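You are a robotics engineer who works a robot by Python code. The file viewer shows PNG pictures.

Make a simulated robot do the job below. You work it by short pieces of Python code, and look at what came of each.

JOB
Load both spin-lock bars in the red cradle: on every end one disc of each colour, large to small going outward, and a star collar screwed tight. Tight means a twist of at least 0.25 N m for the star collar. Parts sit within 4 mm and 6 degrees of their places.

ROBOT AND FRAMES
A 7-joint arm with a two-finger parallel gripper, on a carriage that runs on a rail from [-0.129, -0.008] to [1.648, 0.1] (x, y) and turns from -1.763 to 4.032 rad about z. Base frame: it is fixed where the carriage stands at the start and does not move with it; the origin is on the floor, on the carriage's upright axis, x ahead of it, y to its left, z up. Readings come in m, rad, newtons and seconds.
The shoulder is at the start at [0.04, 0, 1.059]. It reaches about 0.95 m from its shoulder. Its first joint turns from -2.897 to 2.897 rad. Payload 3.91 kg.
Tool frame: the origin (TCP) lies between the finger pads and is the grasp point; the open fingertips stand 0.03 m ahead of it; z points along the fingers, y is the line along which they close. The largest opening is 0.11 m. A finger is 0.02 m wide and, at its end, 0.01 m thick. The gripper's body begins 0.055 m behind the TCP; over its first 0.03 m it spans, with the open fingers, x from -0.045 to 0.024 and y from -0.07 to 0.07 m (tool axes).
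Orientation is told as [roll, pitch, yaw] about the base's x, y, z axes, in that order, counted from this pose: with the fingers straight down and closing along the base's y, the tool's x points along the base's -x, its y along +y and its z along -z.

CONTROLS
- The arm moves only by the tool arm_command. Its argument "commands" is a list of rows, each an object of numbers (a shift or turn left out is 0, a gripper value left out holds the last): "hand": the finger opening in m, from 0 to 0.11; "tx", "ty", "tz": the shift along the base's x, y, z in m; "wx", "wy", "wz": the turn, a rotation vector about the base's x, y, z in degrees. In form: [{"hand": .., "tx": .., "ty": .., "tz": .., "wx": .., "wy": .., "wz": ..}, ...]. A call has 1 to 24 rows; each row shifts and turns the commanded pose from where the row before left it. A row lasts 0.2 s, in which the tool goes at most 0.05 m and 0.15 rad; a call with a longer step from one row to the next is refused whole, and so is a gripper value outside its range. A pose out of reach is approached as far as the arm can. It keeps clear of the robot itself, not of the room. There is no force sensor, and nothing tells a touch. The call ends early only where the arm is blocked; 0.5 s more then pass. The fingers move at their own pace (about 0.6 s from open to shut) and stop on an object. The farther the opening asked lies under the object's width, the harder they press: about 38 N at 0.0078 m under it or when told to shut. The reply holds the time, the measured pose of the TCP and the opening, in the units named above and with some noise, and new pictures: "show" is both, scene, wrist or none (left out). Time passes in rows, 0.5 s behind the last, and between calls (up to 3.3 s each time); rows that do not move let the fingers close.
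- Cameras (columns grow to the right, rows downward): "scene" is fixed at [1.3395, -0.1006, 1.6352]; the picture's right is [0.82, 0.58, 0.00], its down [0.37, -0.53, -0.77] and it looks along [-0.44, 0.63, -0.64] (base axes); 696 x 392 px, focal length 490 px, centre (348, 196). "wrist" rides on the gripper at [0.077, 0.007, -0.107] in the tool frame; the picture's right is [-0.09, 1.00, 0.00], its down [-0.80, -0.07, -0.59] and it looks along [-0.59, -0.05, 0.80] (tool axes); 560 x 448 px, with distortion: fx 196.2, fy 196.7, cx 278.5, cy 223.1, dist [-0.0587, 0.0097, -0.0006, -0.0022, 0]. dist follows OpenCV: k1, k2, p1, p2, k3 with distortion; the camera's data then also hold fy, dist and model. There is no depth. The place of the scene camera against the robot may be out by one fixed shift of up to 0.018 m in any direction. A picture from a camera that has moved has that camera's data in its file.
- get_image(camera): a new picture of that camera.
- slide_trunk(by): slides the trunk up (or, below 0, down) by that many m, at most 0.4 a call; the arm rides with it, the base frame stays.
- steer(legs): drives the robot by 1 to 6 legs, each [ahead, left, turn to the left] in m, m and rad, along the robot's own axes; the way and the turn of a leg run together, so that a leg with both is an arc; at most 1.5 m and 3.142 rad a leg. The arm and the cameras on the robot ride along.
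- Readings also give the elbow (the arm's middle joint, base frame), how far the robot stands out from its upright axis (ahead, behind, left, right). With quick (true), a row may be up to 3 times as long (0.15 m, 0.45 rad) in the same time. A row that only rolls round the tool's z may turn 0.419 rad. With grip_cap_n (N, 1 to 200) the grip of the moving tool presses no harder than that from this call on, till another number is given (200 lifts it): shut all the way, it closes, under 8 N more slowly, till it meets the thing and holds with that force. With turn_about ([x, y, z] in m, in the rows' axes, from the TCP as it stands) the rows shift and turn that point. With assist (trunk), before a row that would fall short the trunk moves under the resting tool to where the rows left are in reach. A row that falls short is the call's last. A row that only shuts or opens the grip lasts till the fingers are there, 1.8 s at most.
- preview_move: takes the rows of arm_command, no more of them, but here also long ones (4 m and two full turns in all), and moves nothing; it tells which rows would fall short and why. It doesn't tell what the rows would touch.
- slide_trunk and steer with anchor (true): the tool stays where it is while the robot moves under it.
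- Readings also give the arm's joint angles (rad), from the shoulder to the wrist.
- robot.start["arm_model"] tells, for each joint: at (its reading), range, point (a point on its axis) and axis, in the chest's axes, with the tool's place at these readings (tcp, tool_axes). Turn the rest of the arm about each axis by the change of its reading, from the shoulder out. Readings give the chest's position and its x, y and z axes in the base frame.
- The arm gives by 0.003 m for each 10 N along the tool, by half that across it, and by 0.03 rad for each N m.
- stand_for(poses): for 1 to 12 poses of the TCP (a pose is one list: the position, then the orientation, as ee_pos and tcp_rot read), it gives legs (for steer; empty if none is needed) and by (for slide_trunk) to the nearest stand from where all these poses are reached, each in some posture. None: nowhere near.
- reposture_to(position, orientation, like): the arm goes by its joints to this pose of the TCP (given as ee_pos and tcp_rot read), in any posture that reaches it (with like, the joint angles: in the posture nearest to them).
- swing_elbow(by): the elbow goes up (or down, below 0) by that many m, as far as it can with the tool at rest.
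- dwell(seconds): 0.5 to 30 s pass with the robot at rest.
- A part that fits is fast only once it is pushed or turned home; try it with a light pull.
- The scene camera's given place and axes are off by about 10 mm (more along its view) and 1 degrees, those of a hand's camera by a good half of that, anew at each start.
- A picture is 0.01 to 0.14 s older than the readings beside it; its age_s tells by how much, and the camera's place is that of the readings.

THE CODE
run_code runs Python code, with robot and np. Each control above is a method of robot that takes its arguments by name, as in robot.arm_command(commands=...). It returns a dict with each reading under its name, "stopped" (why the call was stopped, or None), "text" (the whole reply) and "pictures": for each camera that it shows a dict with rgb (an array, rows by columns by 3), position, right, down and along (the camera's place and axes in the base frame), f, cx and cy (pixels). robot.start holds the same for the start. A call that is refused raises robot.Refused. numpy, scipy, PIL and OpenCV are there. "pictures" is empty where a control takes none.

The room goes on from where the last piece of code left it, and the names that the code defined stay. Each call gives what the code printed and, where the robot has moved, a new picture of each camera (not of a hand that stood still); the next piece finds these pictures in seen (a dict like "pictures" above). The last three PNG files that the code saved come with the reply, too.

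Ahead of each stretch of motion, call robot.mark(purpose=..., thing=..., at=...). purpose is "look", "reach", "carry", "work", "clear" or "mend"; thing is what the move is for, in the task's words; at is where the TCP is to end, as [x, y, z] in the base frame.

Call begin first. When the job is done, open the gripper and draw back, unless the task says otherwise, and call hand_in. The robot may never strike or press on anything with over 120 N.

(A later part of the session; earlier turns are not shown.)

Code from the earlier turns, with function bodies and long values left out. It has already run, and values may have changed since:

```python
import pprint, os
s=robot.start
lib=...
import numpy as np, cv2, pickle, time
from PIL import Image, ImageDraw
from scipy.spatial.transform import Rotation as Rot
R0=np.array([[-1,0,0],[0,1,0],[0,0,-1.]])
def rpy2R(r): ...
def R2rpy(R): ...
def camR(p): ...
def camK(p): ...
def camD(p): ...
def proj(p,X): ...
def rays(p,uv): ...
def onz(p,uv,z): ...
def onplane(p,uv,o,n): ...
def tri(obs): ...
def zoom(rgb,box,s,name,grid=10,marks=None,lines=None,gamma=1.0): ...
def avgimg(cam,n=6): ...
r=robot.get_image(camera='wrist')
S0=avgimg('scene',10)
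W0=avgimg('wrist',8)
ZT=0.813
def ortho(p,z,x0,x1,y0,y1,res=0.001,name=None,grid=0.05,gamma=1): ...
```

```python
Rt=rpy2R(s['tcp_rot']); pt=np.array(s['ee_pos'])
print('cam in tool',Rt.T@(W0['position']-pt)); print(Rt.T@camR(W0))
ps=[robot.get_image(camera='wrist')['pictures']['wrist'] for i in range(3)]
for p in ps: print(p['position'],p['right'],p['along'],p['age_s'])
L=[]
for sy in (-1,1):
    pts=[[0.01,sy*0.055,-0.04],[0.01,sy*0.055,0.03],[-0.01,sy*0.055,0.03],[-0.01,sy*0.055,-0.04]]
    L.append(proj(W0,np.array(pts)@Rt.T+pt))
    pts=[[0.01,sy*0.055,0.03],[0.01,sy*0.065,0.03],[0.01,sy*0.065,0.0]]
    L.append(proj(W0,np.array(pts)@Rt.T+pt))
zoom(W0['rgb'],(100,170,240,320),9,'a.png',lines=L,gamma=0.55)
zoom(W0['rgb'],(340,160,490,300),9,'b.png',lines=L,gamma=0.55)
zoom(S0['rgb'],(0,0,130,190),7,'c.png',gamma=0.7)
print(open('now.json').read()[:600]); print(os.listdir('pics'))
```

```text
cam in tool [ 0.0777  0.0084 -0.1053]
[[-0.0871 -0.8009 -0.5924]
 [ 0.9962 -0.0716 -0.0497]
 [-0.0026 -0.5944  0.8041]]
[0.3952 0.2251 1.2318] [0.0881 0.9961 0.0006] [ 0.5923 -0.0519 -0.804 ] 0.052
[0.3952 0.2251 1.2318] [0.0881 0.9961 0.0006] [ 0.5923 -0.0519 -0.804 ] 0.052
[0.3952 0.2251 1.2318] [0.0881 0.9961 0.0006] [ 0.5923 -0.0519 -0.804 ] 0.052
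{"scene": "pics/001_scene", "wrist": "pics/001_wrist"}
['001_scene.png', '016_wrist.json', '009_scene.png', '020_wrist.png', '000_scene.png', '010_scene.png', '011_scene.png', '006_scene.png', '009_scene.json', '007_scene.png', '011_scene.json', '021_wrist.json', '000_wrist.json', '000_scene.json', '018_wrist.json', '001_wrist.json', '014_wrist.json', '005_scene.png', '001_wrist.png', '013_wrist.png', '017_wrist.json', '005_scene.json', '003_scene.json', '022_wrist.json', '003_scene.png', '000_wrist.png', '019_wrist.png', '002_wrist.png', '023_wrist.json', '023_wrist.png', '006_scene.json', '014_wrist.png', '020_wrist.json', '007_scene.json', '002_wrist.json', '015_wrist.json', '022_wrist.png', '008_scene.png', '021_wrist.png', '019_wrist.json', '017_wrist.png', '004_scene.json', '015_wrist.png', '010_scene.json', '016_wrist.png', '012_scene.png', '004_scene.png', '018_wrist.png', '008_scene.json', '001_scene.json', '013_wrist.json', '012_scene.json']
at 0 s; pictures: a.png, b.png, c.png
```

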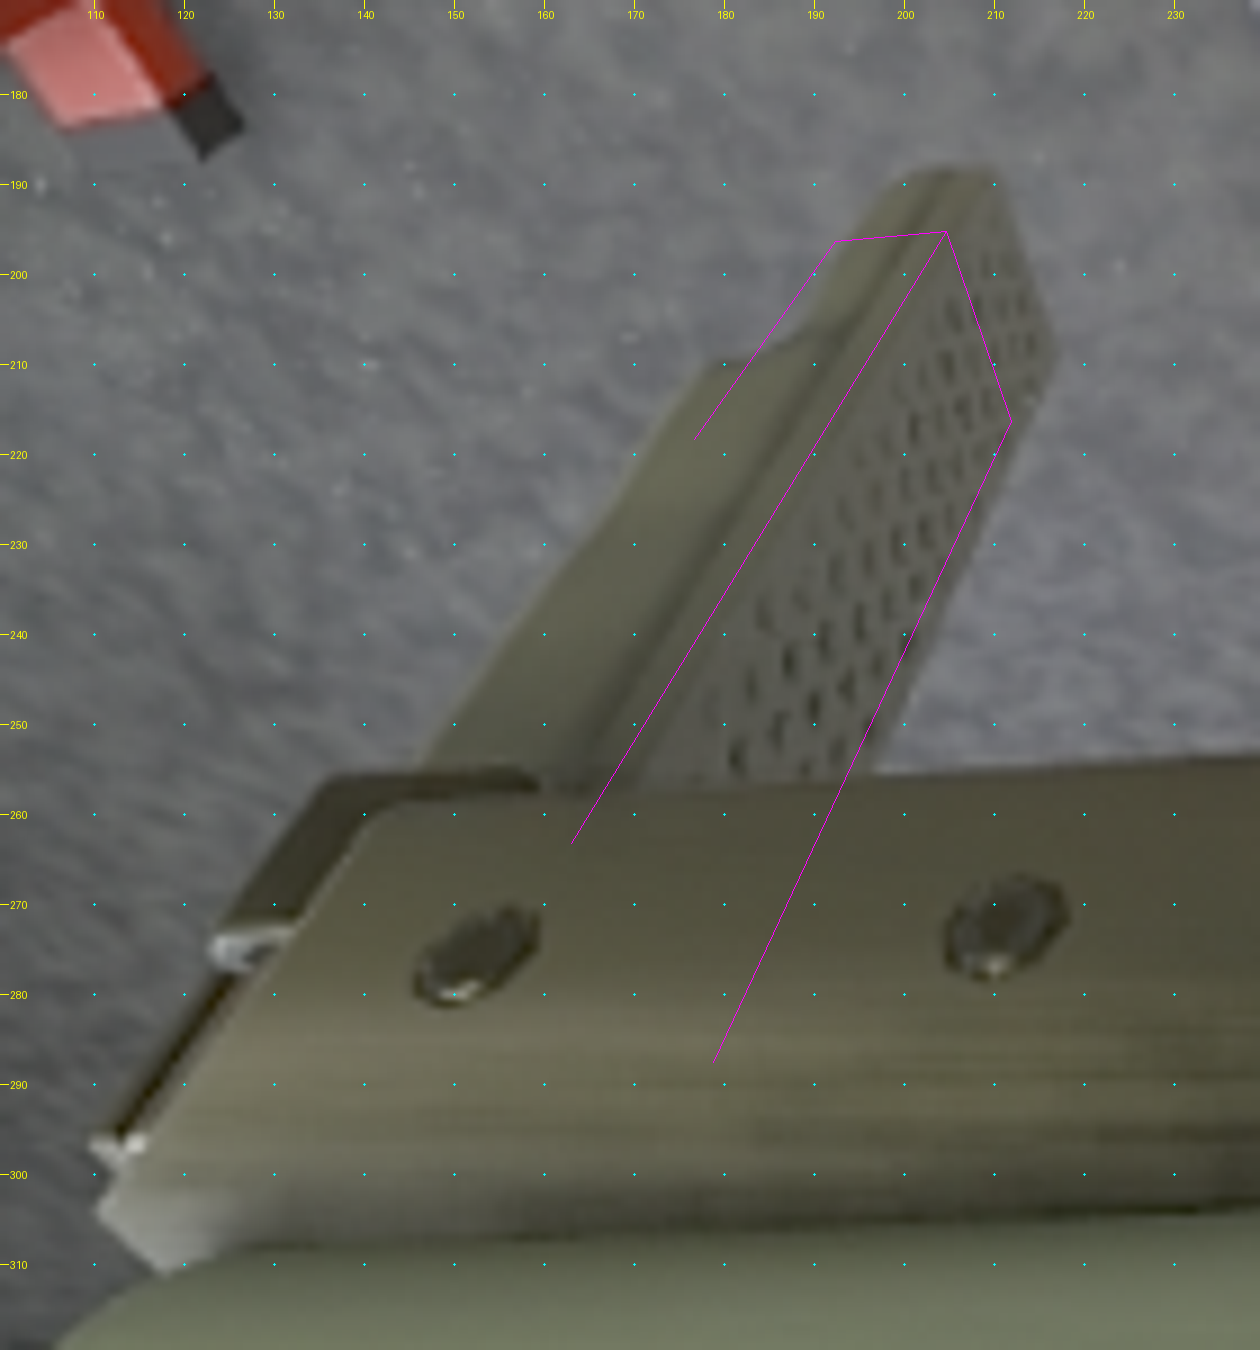

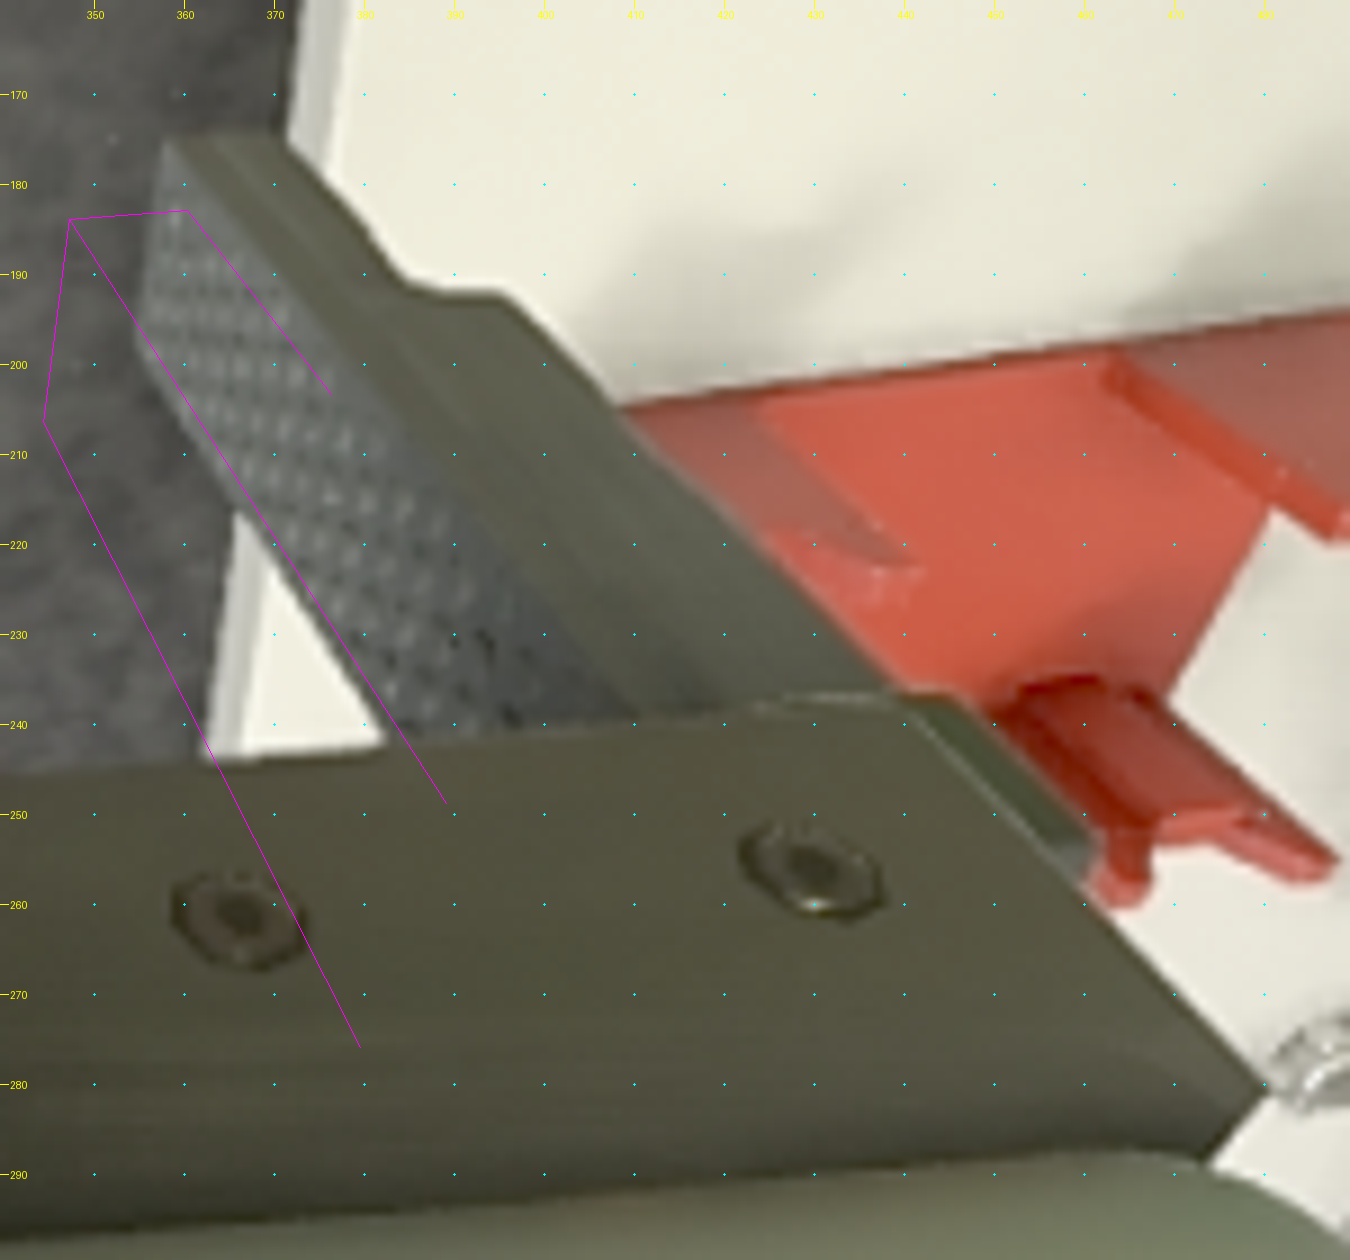

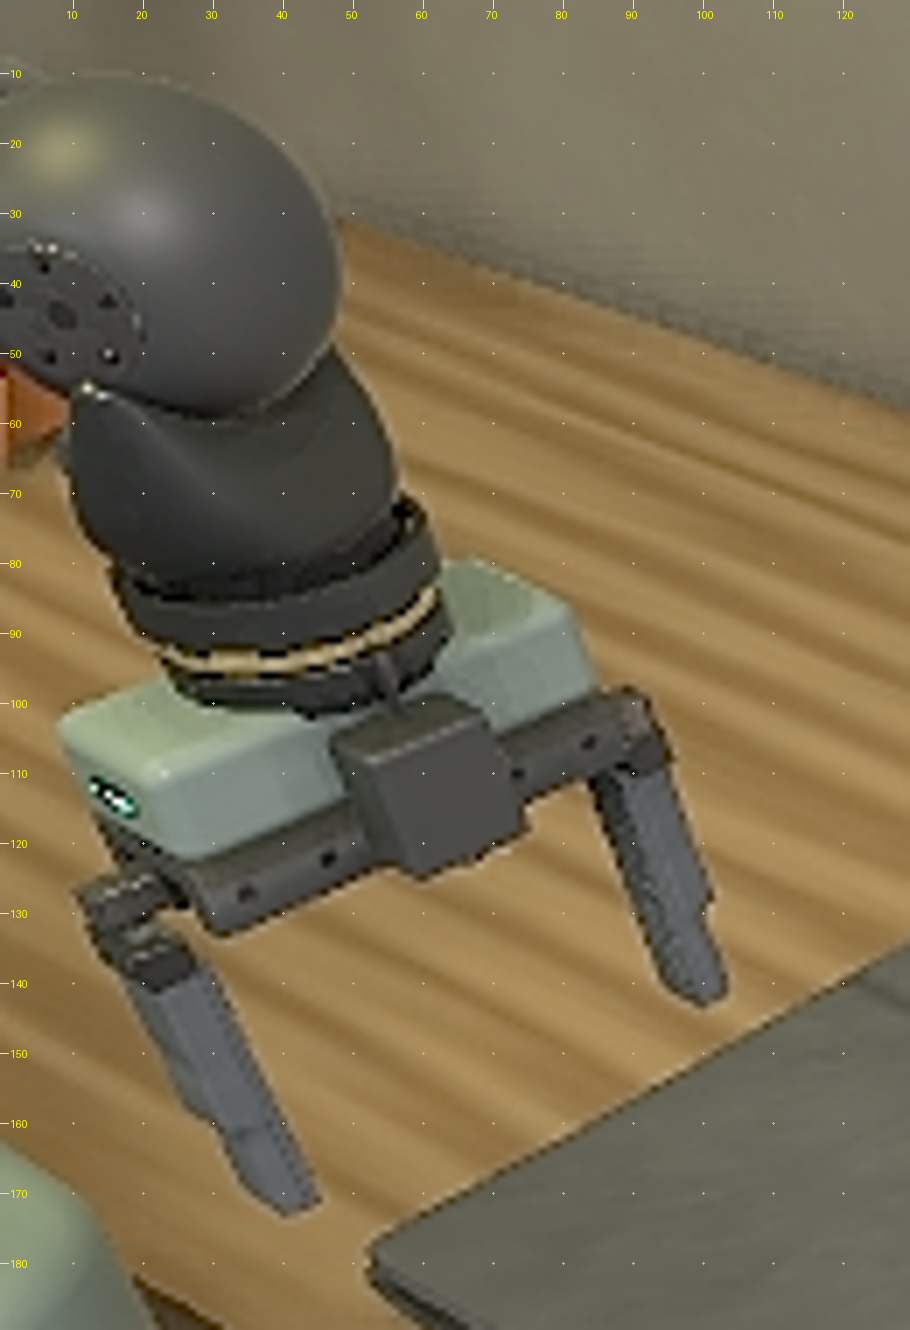

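```python
lib2=r'''
AM=robot.start['arm_model']; QAT=np.array(AM['at']); QR=np.array(AM['range']); QP=np.array(AM['point']); QA=np.array(AM['axis']); QA/=np.linalg.norm(QA,axis=1,keepdims=True)
def rv(v): return Rot.from_rotvec(v).as_matrix()
def Rz(a): return rv([0,0,a])
def Rx(a): return rv([a,0,0])
def Ry(a): return rv([0,a,0])
def fk_chest(q,full=False):
    R=np.eye(3); t=np.zeros(3); pts=[]; axs=[]
    for i in range(7):
        pts.append(R@QP[i]+t); axs.append(R@QA[i])
        Ri=rv(QA[i]*(q[i]-QAT[i])); ti=QP[i]-Ri@QP[i]
        t=R@ti+t; R=R@Ri
    p=R@np.array(AM['tcp'])+t; Rr=R@R0
    return (p,Rr,np.array(pts),np.array(axs)) if full else (p,Rr)
def fk(q,ch,full=False):
    c=np.array(ch[:3]); H=Rz(ch[3]); o=fk_chest(q,True)
    if full: return H@o[0]+c,H@o[1],o[2]@H.T+c,o[3]@H.T
    return H@o[0]+c,H@o[1]
def ik(p,R,ch,q0,it=80):
    q=np.array(q0,float)
    for k in range(it):
        pp,RR,pts,axs=fk(q,ch,True)
        e=np.r_[p-pp,0.3*Rot.from_matrix(R@RR.T).as_rotvec()]
        if np.linalg.norm(e)<1e-5: break
        J=np.stack([np.r_[np.cross(axs[i],pp-pts[i]),0.3*axs[i]] for i in range(7)],1)
        dq=J.T@np.linalg.solve(J@J.T+1e-4*np.eye(6),e)
        dq*=min(1,0.3/max(1e-9,np.abs(dq).max())); q=np.clip(q+dq,QR[:,0],QR[:,1])
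    return q,np.linalg.norm(e)
RAILA=np.arctan2(0.108,1.777)
def chest_at(x,z=1.059,h=np.pi/2+RAILA): return [x,x*np.tan(RAILA),z,h]
'''
open('lib2.py','w').write(lib2); exec(lib2)
for q4 in [0.035,0.1,0.2,0.3,0.5,0.8]:
    q=QAT.copy(); q[3]=q4; o=fk_chest(q,True); print(q4,np.linalg.norm(o[2][5]-o[2][1]))
print(fk_chest(np.zeros(7),True))
a=np.radians(0.6)
for tilt in [10,15,20,25,30]:
    R=Rz(a)@Rx(np.radians(tilt))@R0
    p=np.array([0.707,0.917,0.832])-R[:,2]*0.024
    try: print(tilt,robot.stand_for(poses=[list(p)+list(R2rpy(R))])['text'])
    except Exception as e: print(tilt,e)
```

```text
0.035 0.7412549934845096
0.1 0.7428965263900003
0.2 0.7438906227154843
0.3 0.7430267106107569
0.5 0.735738165837897
0.8 0.7110750429612451
(array([ 0.04 , -0.   ,  0.945]), array([[ 1.    , -0.    , -0.0001],
       [ 0.    ,  1.    ,  0.0001],
       [ 0.0001, -0.0001,  1.    ]]), array([[ 0.04  ,  0.    , -0.16  ],
       [ 0.04  ,  0.    , -0.    ],
       [ 0.04  ,  0.    ,  0.114 ],
       [ 0.0777, -0.    ,  0.38  ],
       [ 0.0399, -0.    ,  0.4953],
       [ 0.04  ,  0.    ,  0.74  ],
       [ 0.04  , -0.    ,  0.81  ]]), array([[ 0.    ,  0.    , -1.    ],
       [-0.    ,  1.    ,  0.    ],
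       [-0.    ,  0.    ,  1.    ],
       [-0.0001,  1.    , -0.    ],
       [-0.0001, -0.    ,  1.    ],
       [-0.0001,  1.    ,  0.    ],
       [-0.0001, -0.    ,  1.    ]]))
10 legs: None
by: None
15 legs: None
by: None
20 legs: None
by: None
25 legs: None
by: None
30 legs: None
by: None
at 0 s; pictures: scene, wrist
```

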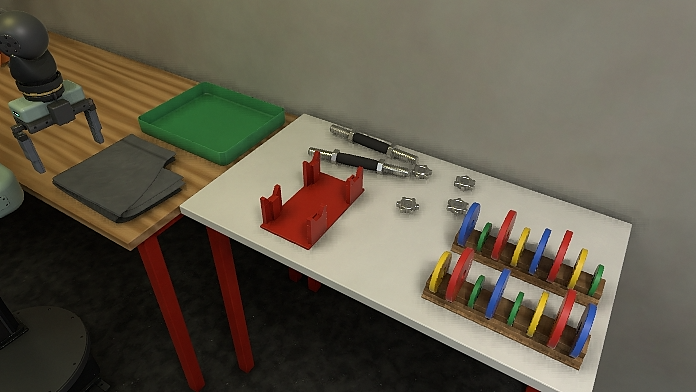

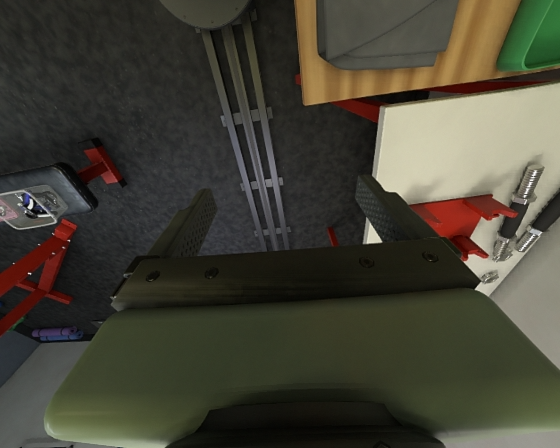

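```python
def sf(poses):
    r=robot.stand_for(poses=[[float(x) for x in list(p)+list(R2rpy(R))] for p,R in poses]); return r['text'].replace('\n',' ')
for tilt in [30,35,40,45,60]:
    R=Rz(a)@Rx(np.radians(tilt))@R0
    p=np.array([0.707,0.917,0.832])-R[:,2]*0.024
    R2=Rz(a)@Rx(np.radians(tilt))@Rz(np.pi)@R0
    print('bar2',tilt,sf([(p,R)]),'|',sf([(p,R2)]))
for tilt in [0,5,10,15,20]:
    R=Rz(0.27)@Rx(np.radians(tilt))@R0
    p=np.array([0.724,0.82,0.832])-R[:,2]*0.024
    print('bar1',tilt,sf([(p,R)]))
for tilt in [20,25,30,35]:
    R=Rz(RAILA)@Rx(np.radians(tilt))@Rz(np.pi/2)@R0
    p=np.array([1.003,0.912,0.822])-R[:,2]*0.022
    print('collar far',tilt,sf([(p,R)]))
print(rpy2R([0,0,0]))
```

```text
bar2 30 legs: None by: None | legs: None by: None
bar2 35 legs: [[0.6883, 0.0418, 0.0], [0.0, 0.0, 1.571]] by: 0.0 | legs: [[0.6883, 0.0418, 0.0], [0.0, 0.0, 1.571]] by: 0.0
bar2 40 legs: [[0.6431, 0.039, 0.0], [0.0, 0.0, 1.047]] by: 0.0 | legs: [[0.6431, 0.039, 0.0], [0.0, 0.0, 1.047]] by: 0.0
bar2 45 legs: [[0.6883, 0.0418, 0.0], [0.0, 0.0, 0.262]] by: 0.0 | legs: [[0.6883, 0.0418, 0.0], [0.0, 0.0, 0.262]] by: 0.0
bar2 60 legs: [[0.6205, 0.0376, 0.0]] by: -0.1 | legs: [[0.6205, 0.0376, 0.0]] by: -0.1
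bar1 0 legs: None by: None
bar1 5 legs: None by: None
bar1 10 legs: [[0.6883, 0.0418, 0.0], [0.0, 0.0, 1.047]] by: 0.0
bar1 15 legs: [[0.6658, 0.0404, 0.0], [0.0, 0.0, 0.524]] by: 0.0
bar1 20 legs: [[0.6658, 0.0404, 0.0]] by: 0.0
collar far 20 legs: None by: None
collar far 25 legs: None by: None
collar far 30 legs: [[0.9714, 0.0589, 0.0], [0.0, 0.0, 1.047]] by: 0.0
collar far 35 legs: [[0.9533, 0.0578, 0.0], [0.0, 0.0, 0.524]] by: 0.0
[[-1.  0.  0.]
 [ 0.  1.  0.]
 [ 0.  0. -1.]]
at 0 s; pictures: scene, wrist
```

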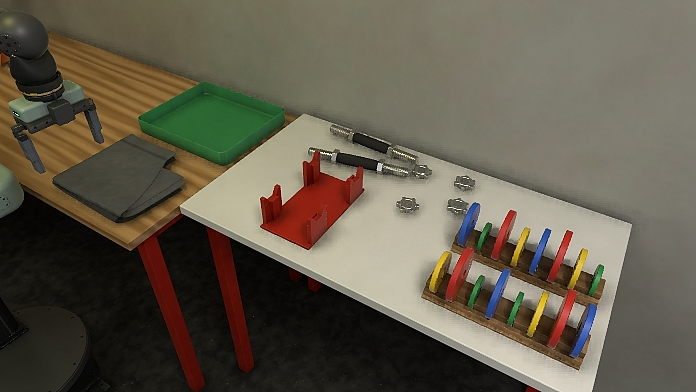

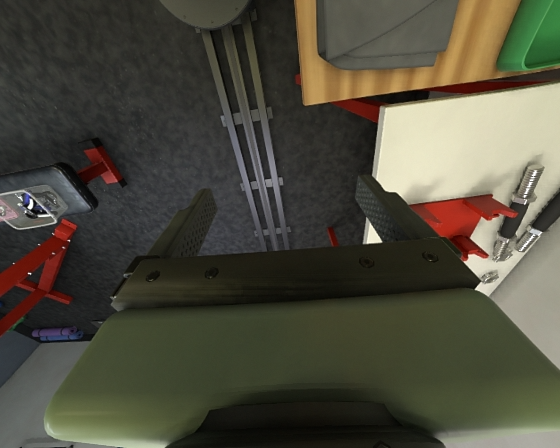

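```python
LOG=[]; V={'W0':W0}; SV={'S0':S0}
def keep(r,tag=''):
    LOG.append({k:v for k,v in r.items() if k not in('pictures',)}); LOG[-1]['tag']=tag
    p=robot.get_image(camera='wrist')['pictures']['wrist']
    LOG[-1]['cam']={k:v for k,v in p.items() if k!='rgb'}
    return r
def snap(name,n=5,scene=False):
    V[name]=avgimg('wrist',n); V[name]['opening']=LOG[-1]['opening']
    if scene: SV[name]=avgimg('scene',n)
    return V[name]
keep(robot.start,'start')
robot.mark(purpose='reach',thing='near spin-lock bar',at=[0.724,0.815,0.856])
r=keep(robot.steer(legs=[[0.76,0.0462,0.0]]),'steer1'); print(r['text']); snap('A1',scene=True)
r=keep(robot.steer(legs=[[0,0,1.6315]]),'steer2'); print(r['text']); snap('A2',scene=True)
zoom(V['A1']['rgb'],(280,0,560,300),4,'a.png',grid=20)
zoom(V['A2']['rgb'],(180,0,560,300),4,'b.png',grid=20)
for l in LOG: print(l['cam']['position'],l['cam']['right'],l['cam']['along'])
```

```text
t: 4.1
ee_pos: [1.2214, 0.2493, 1.125]
tcp_rot: [0.0, -0.001, -0.028]
opening: 0.1099
joint angles: [-0.005, 0.293, 0.567, 1.662, -0.166, 1.236, 0.609]
elbow: [0.9233, 0.0606, 1.4122]
trunk travel left (down, up): [-0.504, 0.086]
robot x, y, heading: [0.7455, 0.0418, -0.029]
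stands out: [1.123, 1.09, 0.288, 0.214]
chest position: [0.7438, 0.0449, 1.059]
chest axes: [[0.9996, -0.0287, 0.0001], [0.0287, 0.9996, -0.0001], [-0.0001, 0.0001, 1.0]]
t: 8.2
ee_pos: [0.5208, 0.5162, 1.1254]
tcp_rot: [-0.003, 0.0, 1.58]
opening: 0.1099
joint angles: [-0.007, 0.293, 0.567, 1.662, -0.166, 1.236, 0.609]
elbow: [0.7211, 0.2206, 1.4159]
trunk travel left (down, up): [-0.504, 0.086]
robot x, y, heading: [0.7439, 0.0439, 1.583]
stands out: [0.527, 0.209, 1.088, 1.121]
chest position: [0.7437, 0.0447, 1.059]
chest axes: [[-0.0111, 0.9999, 0.0], [-0.9999, -0.0111, 0.0], [0.0, 0.0, 1.0]]
[0.3952 0.2251 1.2318] [0.0881 0.9961 0.0006] [ 0.5923 -0.0519 -0.804 ]
[1.1442 0.2582 1.2329] [0.1165 0.9932 0.0019] [ 0.5919 -0.068  -0.8032]
[0.515  0.4391 1.2319] [-0.997   0.0767 -0.0005] [ 0.0461  0.5937 -0.8034]
at 8 s; pictures: scene, wrist, a.png, b.png
```

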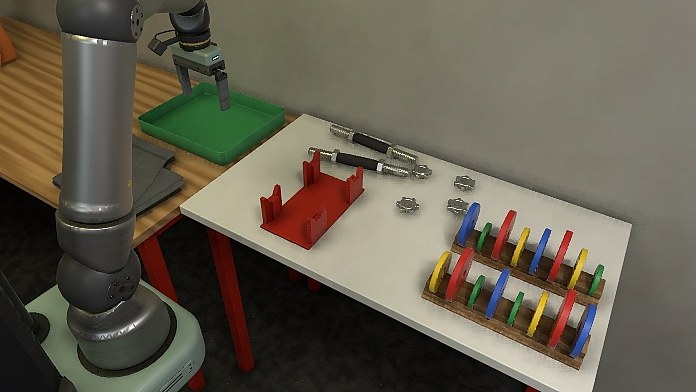

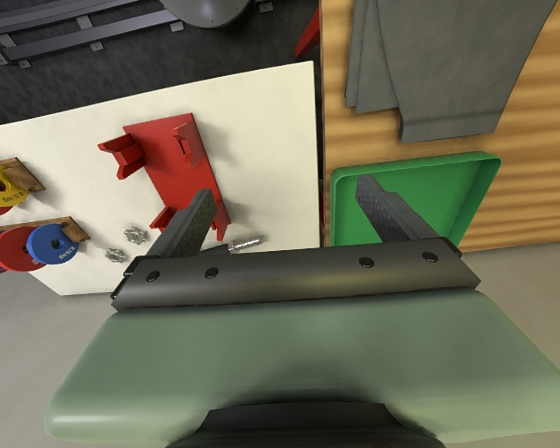

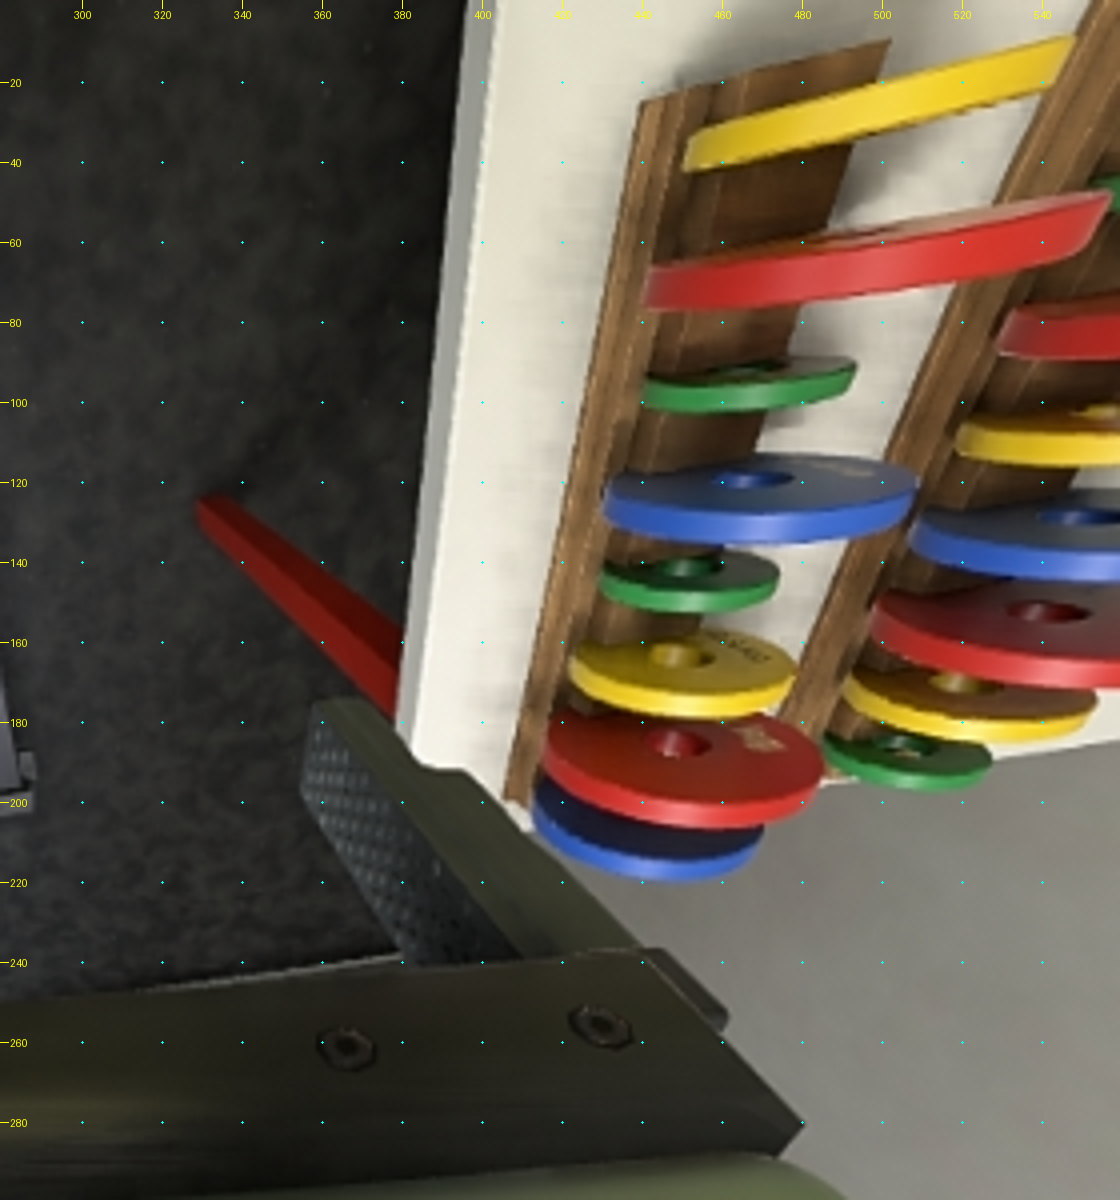

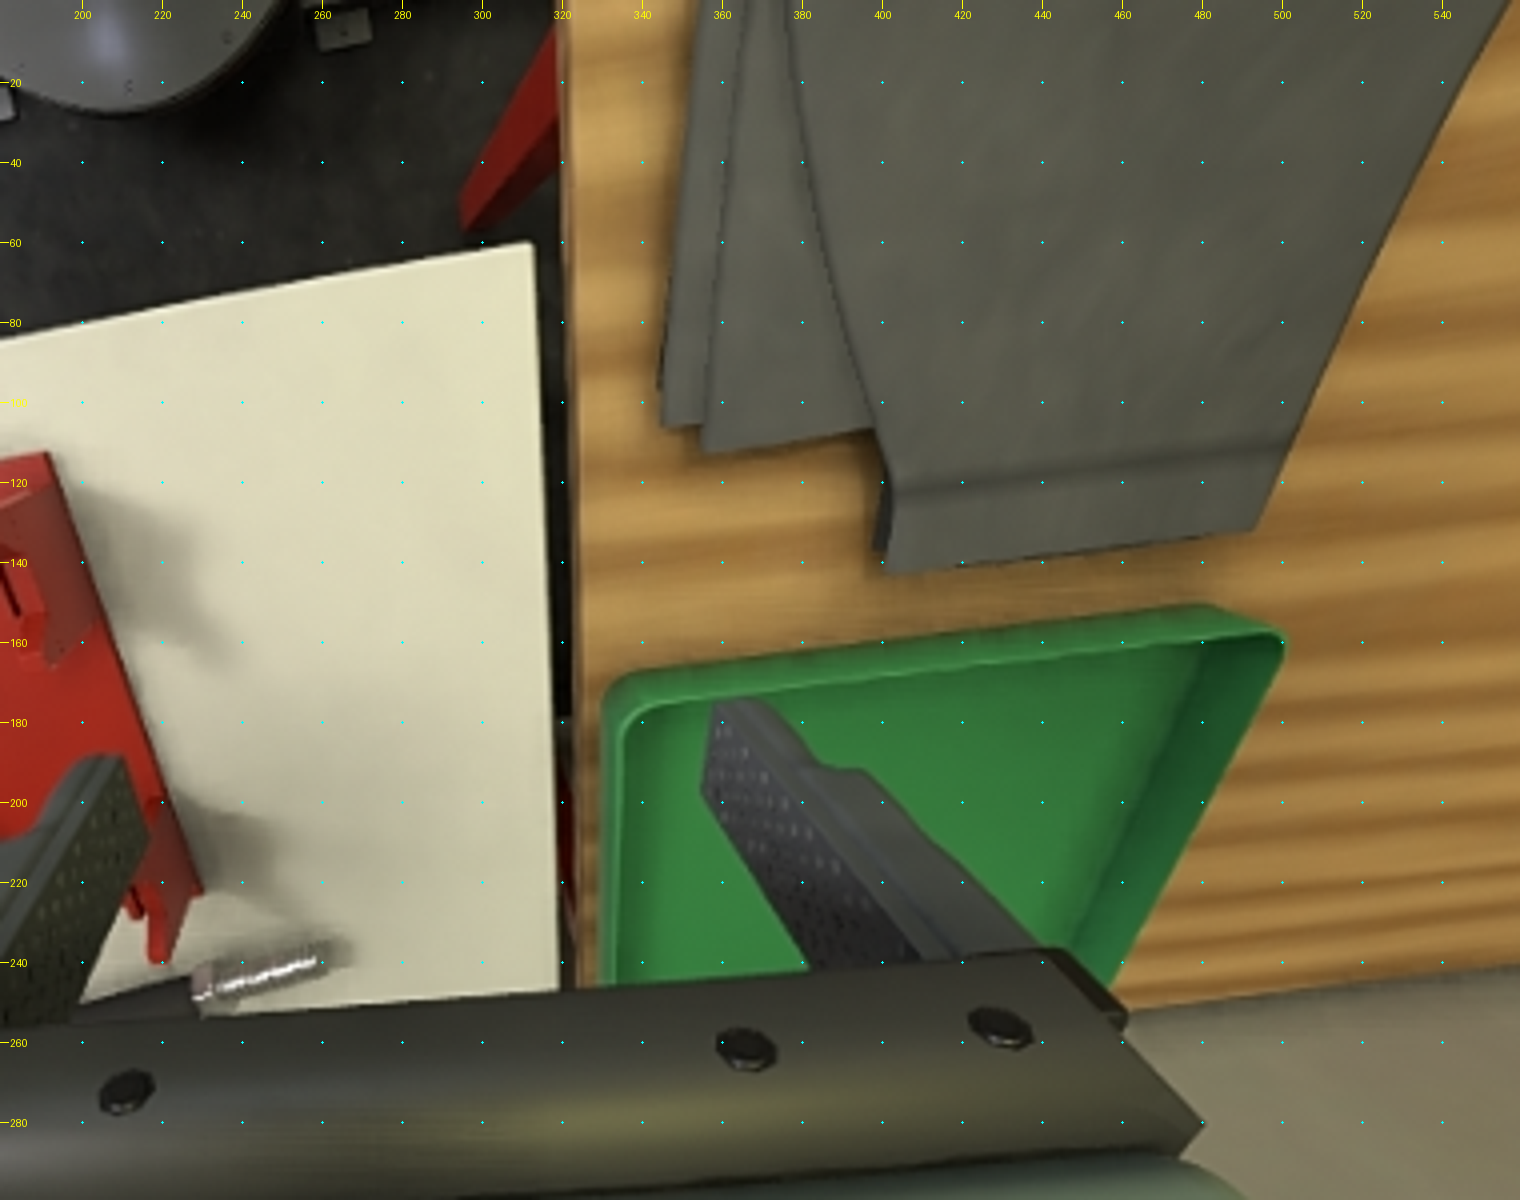

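```python
print(seen['wrist']['position'],seen['wrist']['right'],seen['wrist']['along'])
for i in range(4):
    p=robot.get_image(camera='wrist')['pictures']['wrist']; print(p['position'],p['right'],p['along'],p['age_s'])
print(V['A2']['position'],V['A1']['position'],V['A1']['right'])
zoom(V['A2']['rgb'],(0,100,270,300),5.5,'a.png',grid=10,gamma=0.8)
zoom(SV['A2']['rgb'],(130,0,250,120),9,'b.png',grid=10,gamma=0.7)
```

```text
[0.515  0.4391 1.2319] [-0.997   0.0767 -0.0005] [ 0.0461  0.5937 -0.8034]
[0.515  0.4391 1.2319] [-0.997   0.0767 -0.0005] [ 0.0461  0.5937 -0.8034] 0.035
[0.515  0.4391 1.2319] [-0.997   0.0767 -0.0005] [ 0.0461  0.5937 -0.8034] 0.035
[0.515  0.4391 1.2319] [-0.997   0.0767 -0.0005] [ 0.0461  0.5937 -0.8034] 0.035
[0.515  0.4391 1.2319] [-0.997   0.0767 -0.0005] [ 0.0461  0.5937 -0.8034] 0.035
[0.515  0.4391 1.2319] [1.1442 0.2582 1.2329] [0.1165 0.9932 0.0019]
at 8 s; pictures: a.png, b.png
```

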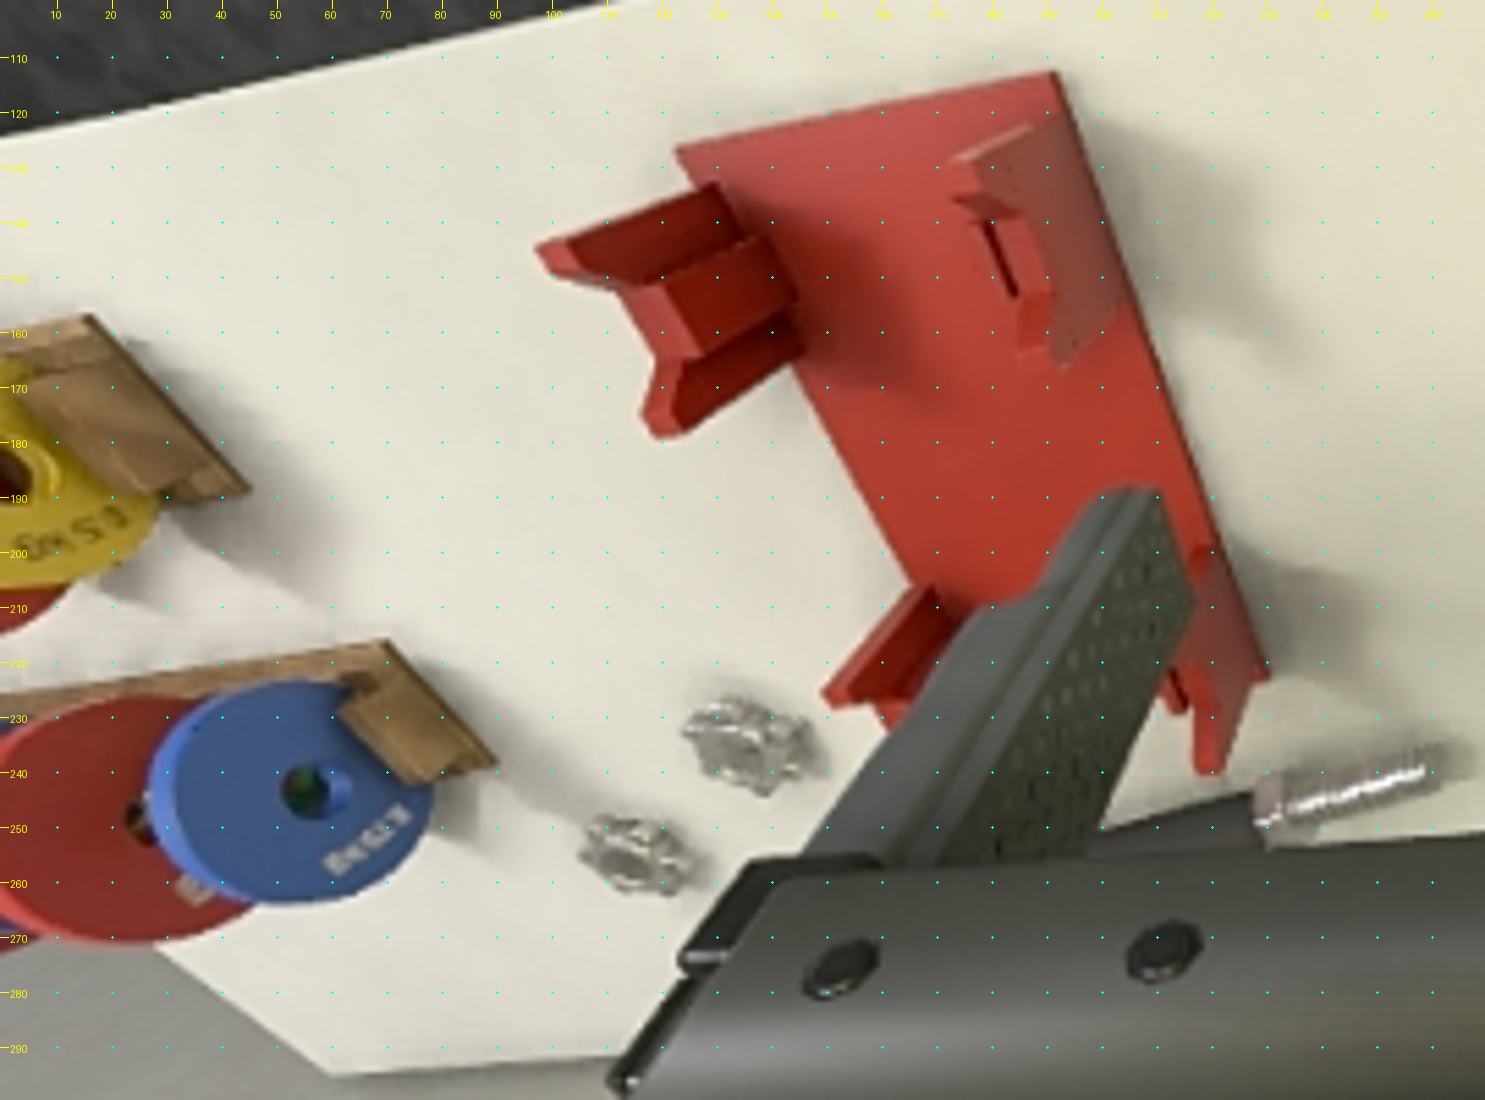

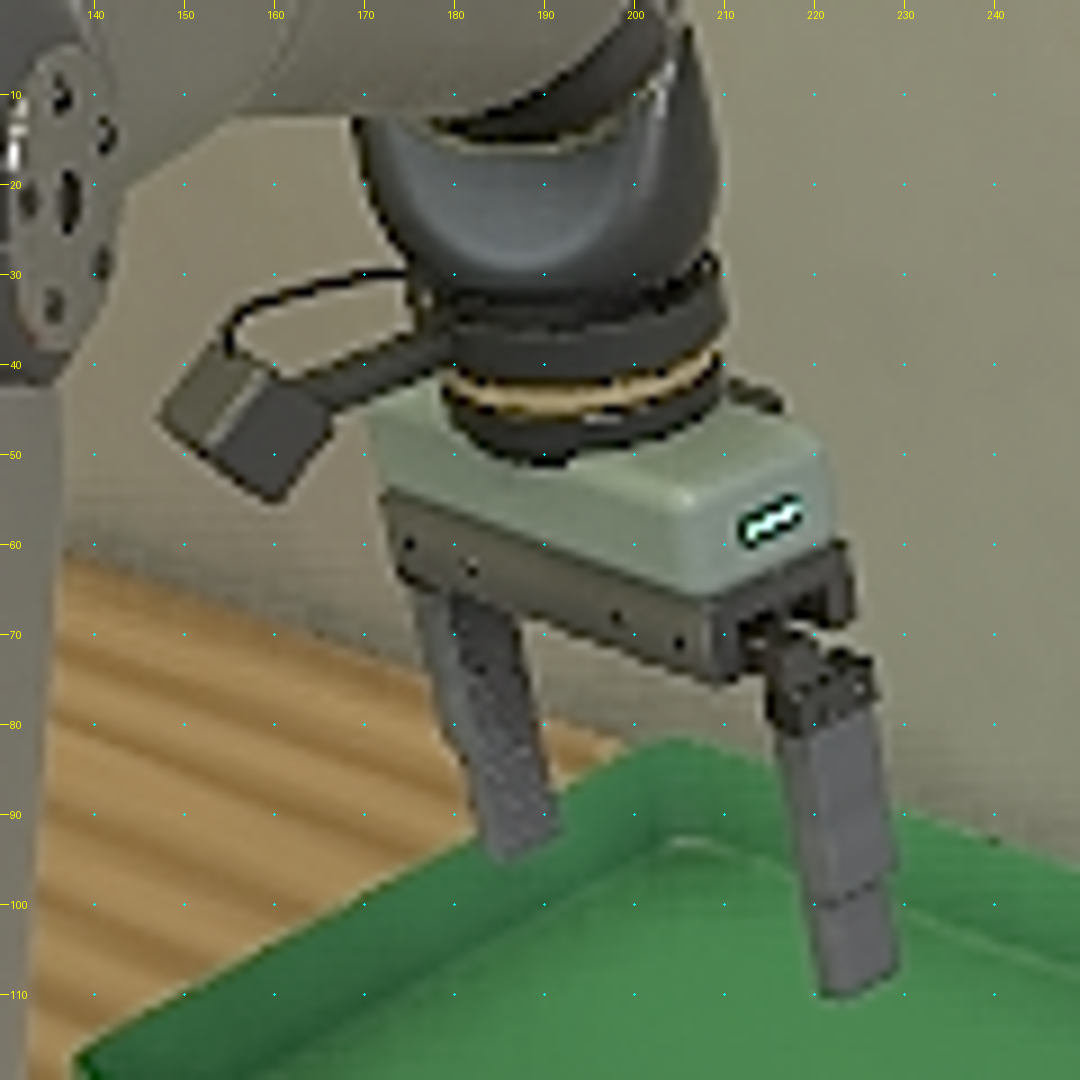

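```python
lib3=r'''
def rvec(R): return Rot.from_matrix(R).as_rotvec()
def lerp(A,B,t): return (A[0]+(B[0]-A[0])*t, rv(rvec(B[1]@A[1].T)*t)@A[1])
def dense(wps,blend):
    # wps: list of (p,R); blend: per inner corner radius (m)
    n=len(wps); out=[]
    L=[max(np.linalg.norm(wps[i+1][0]-wps[i][0]),0.15*np.linalg.norm(rvec(wps[i+1][1]@wps[i][1].T)),1e-6) for i in range(n-1)]
    bl=[0]+[ (blend[i] if hasattr(blend,'__len__') else blend) for i in range(n-2)]+[0]
    for i in range(n-1):
        a=min(bl[i]/L[i],0.5 if i<n-2 else 0.9); b=1-min(bl[i+1]/L[i],0.5 if i>0 else 0.9)
        for t in np.linspace(a,b,40): out.append(lerp(wps[i],wps[i+1],t)+(i+t,))
        if i<n-2:
            a2=min(bl[i+1]/L[i+1],0.5 if i+1<n-2 else 0.9)
            A=lerp(wps[i],wps[i+1],b); C=lerp(wps[i+1],wps[i+2],a2); B=wps[i+1]
            for t in np.linspace(0,1,30)[1:-1]: out.append(lerp(lerp(A,B,t),lerp(B,C,t),t)+((i+b)*(1-t)+(i+1+a2)*t,))
    return out
def plan(wps,v=0.04,w=0.13,blend=0.03,ease=(True,True),nmin=1):
    D=dense(wps,blend); n=len(wps)-1
    vs=list(v) if hasattr(v,'__len__') else [v]*n
    ds=np.array([max(np.linalg.norm(D[i+1][0]-D[i][0])/vs[min(int(0.5*(D[i][2]+D[i+1][2])),n-1)],np.linalg.norm(rvec(D[i+1][1]@D[i][1].T))/w,1e-9) for i in range(len(D)-1)])
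    S=np.r_[0,np.cumsum(ds)]; N=max(nmin,1)
    while True:
        wt=np.ones(N)
        if N>=3:
            if ease[0]: wt[0]=0.5
            if ease[1]: wt[-1]=0.45
        if wt.sum()>=S[-1]-1e-9: break
        N+=1
    T=np.cumsum(wt)/wt.sum()*S[-1]; out=[]
    for t in T:
        i=min(np.searchsorted(S,t,side='right')-1,len(D)-2); f=np.clip((t-S[i])/ds[i],0,1)
        out.append(lerp(D[i][:2],D[i+1][:2],f)+(D[i][2]+(D[i+1][2]-D[i][2])*f,))
    return out
def torows(start,poses,hands=None):
    rows=[]; p,R=start
    for i,P in enumerate(poses):
        d=P[0]-p; w=np.degrees(rvec(P[1]@R.T))
        row=dict(tx=float(d[0]),ty=float(d[1]),tz=float(d[2]),wx=float(w[0]),wy=float(w[1]),wz=float(w[2]))
        if hands is not None and hands[i] is not None: row['hand']=float(hands[i])
        rows.append(row); p,R=P[0],P[1]
    return rows
TG_p=np.array([0.0773,0.0072,-0.1068]); TG_R=None
def meas(l=None):
    l=l or LOG[-1]
    R1=rpy2R(l['tcp_rot']); p1=np.array(l['ee_pos'])
    R2=camR(l['cam'])@TG_R.T
    R=lerp((p1,R1),(p1,R2),0.5)[1]; p2=l['cam']['position']-R@TG_p
    return 0.5*(p1+p2),R
def report(r):
    p,R=meas(); print('t',r['t'],'stop',r['stopped'],'p',p,'err mm',np.round((p-CMD[0])*1e3,1),'rot err mrad',np.round(rvec(R@CMD[1].T)*1e3,1),'open',r['opening'],'q',r['joint angles'],'chest z',r['chest position'][2])
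def send(poses,hands=None,tag='',verbose=True,**kw):
    global CMD
    for k in range(0,len(poses),24):
        ps=poses[k:k+24]; rows=torows(CMD,ps,None if hands is None else hands[k:k+24])
        r=robot.arm_command(commands=rows,**kw); CMD=(ps[-1][0].copy(),ps[-1][1].copy()); keep(r,tag); LOG[-1]['cmd']=CMD
        if verbose: report(r)
        if r['stopped']:
            print(r['text']); raise RuntimeError('stopped: %s'%r['stopped'])
    return r
def go(wps,hand=None,hand_at=0.0,tag='',v=0.04,w=0.13,blend=0.03,ease=(True,True),nmin=1,**kw):
    P=plan([CMD]+list(wps),v,w,blend,ease,nmin); hands=None
    if hand is not None: hands=[hand if q[2]>=hand_at else None for q in P]
    return send(P,hands,tag,**kw)
def prev(wps,v=0.045,w=0.14):
    rows=torows(CMD,wps); return robot.preview_move(commands=rows)['text']
def grip(h,tag='grip',**kw):
    return send([CMD],[h],tag,**kw)
def snap(name,n=5,scene=False):
    V[name]=avgimg('wrist',n); V[name]['opening']=LOG[-1]['opening']; V[name]['log']=len(LOG)-1; V[name]['tool']=meas()
    if scene: SV[name]=avgimg('scene',n)
    return V[name]
'''
open('lib3.py','w').write(lib3); exec(lib3)
def est_tg():
    Rs=[rpy2R(l['tcp_rot']).T@camR(l['cam']) for l in LOG]; ps=[rpy2R(l['tcp_rot']).T@(l['cam']['position']-np.array(l['ee_pos'])) for l in LOG]
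    M=Rot.from_matrix(Rs).mean().as_matrix()
    return M,np.mean(ps,0),np.std(ps,0),np.std([rvec(R@M.T) for R in Rs],0)
TG_R=est_tg()[0]; print(est_tg())
for k,i in (('W0',0),('A1',1),('A2',2)): V[k]['log']=i; V[k]['tool']=meas(LOG[i]); V[k]['opening']=0.11
H=Rz(np.arctan2(0.9999,-0.0111)); CMD=(np.array([0.7437,0.0448,1.059])+H@np.array([0.4726,0.2174,0.0661]),H@R0); print(CMD, meas())
Rb1=Rz(0.27)@Rx(np.radians(12))@R0
pre=(np.array([0.724,0.82,0.832])-Rb1[:,2]*0.135,Rb1)
mid=lerp(CMD,pre,0.5); mid=(mid[0]+[0,0,0.02],mid[1])
print(prev([mid,pre,(pre[0]+Rb1[:,2]*0.113,Rb1)]))
```

```text
(array([[-0.0872, -0.8006, -0.5928],
       [ 0.9962, -0.0715, -0.0501],
       [-0.0023, -0.5949,  0.8038]]), array([ 0.0774,  0.0071, -0.1066]), array([0.0003, 0.0009, 0.0011]), array([0.0004, 0.0004, 0.0012]))
(array([0.5211, 0.515 , 1.1251]), array([[ 0.0111, -0.9999,  0.    ],
       [-0.9999, -0.0111,  0.    ],
       [ 0.    ,  0.    , -1.    ]])) (array([0.5213, 0.5163, 1.1253]), array([[ 0.0099, -0.9999,  0.0029],
       [-1.    , -0.0099,  0.0003],
       [-0.0002, -0.0029, -1.    ]]))
every row is in reach
at 8 s; pictures: scene, wrist
```

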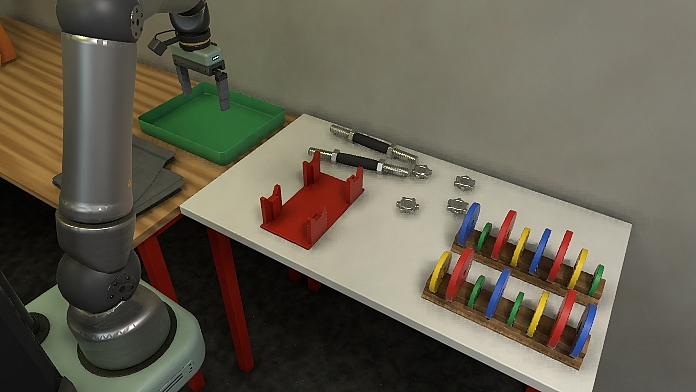

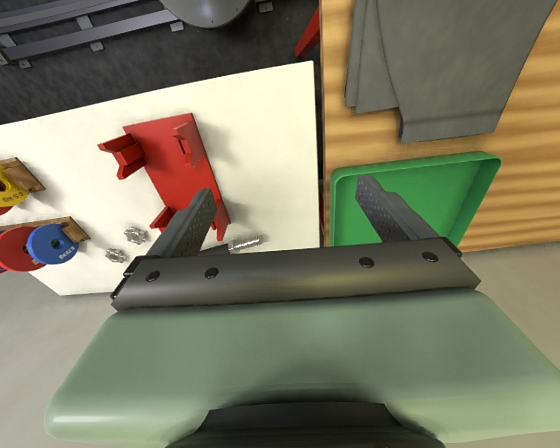

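```python
robot.mark(purpose='reach',thing='near spin-lock bar',at=[0.724,0.815,0.856])
go([mid],hand=0.085); snap('B1',scene=True)
go([pre],hand=0.06); snap('B2',scene=True)
zoom(V['B1']['rgb'],(40,20,440,300),3.5,'a.png',grid=20,gamma=0.8)
zoom(V['B2']['rgb'],(0,0,560,300),2.8,'b.png',grid=20,gamma=0.8)
```

```text
t 10.2 stop None p [0.6252 0.6553 1.0672] err mm [-1.1  1.4  2.6] rot err mrad [-4.2 -3.9 -0.1] open 0.085 q [0.061, 0.52, 0.346, 1.468, -0.15, 1.084, 0.951] chest z 1.059
t 12.2 stop None p [0.7291 0.7924 0.9631] err mm [-2.4 -0.6 -0.9] rot err mrad [0.1 2.1 0.7] open 0.0601 q [0.098, 0.895, 0.176, 1.079, -0.099, 0.972, 1.36] chest z 1.0583
at 12 s; pictures: scene, wrist, a.png, b.png
```

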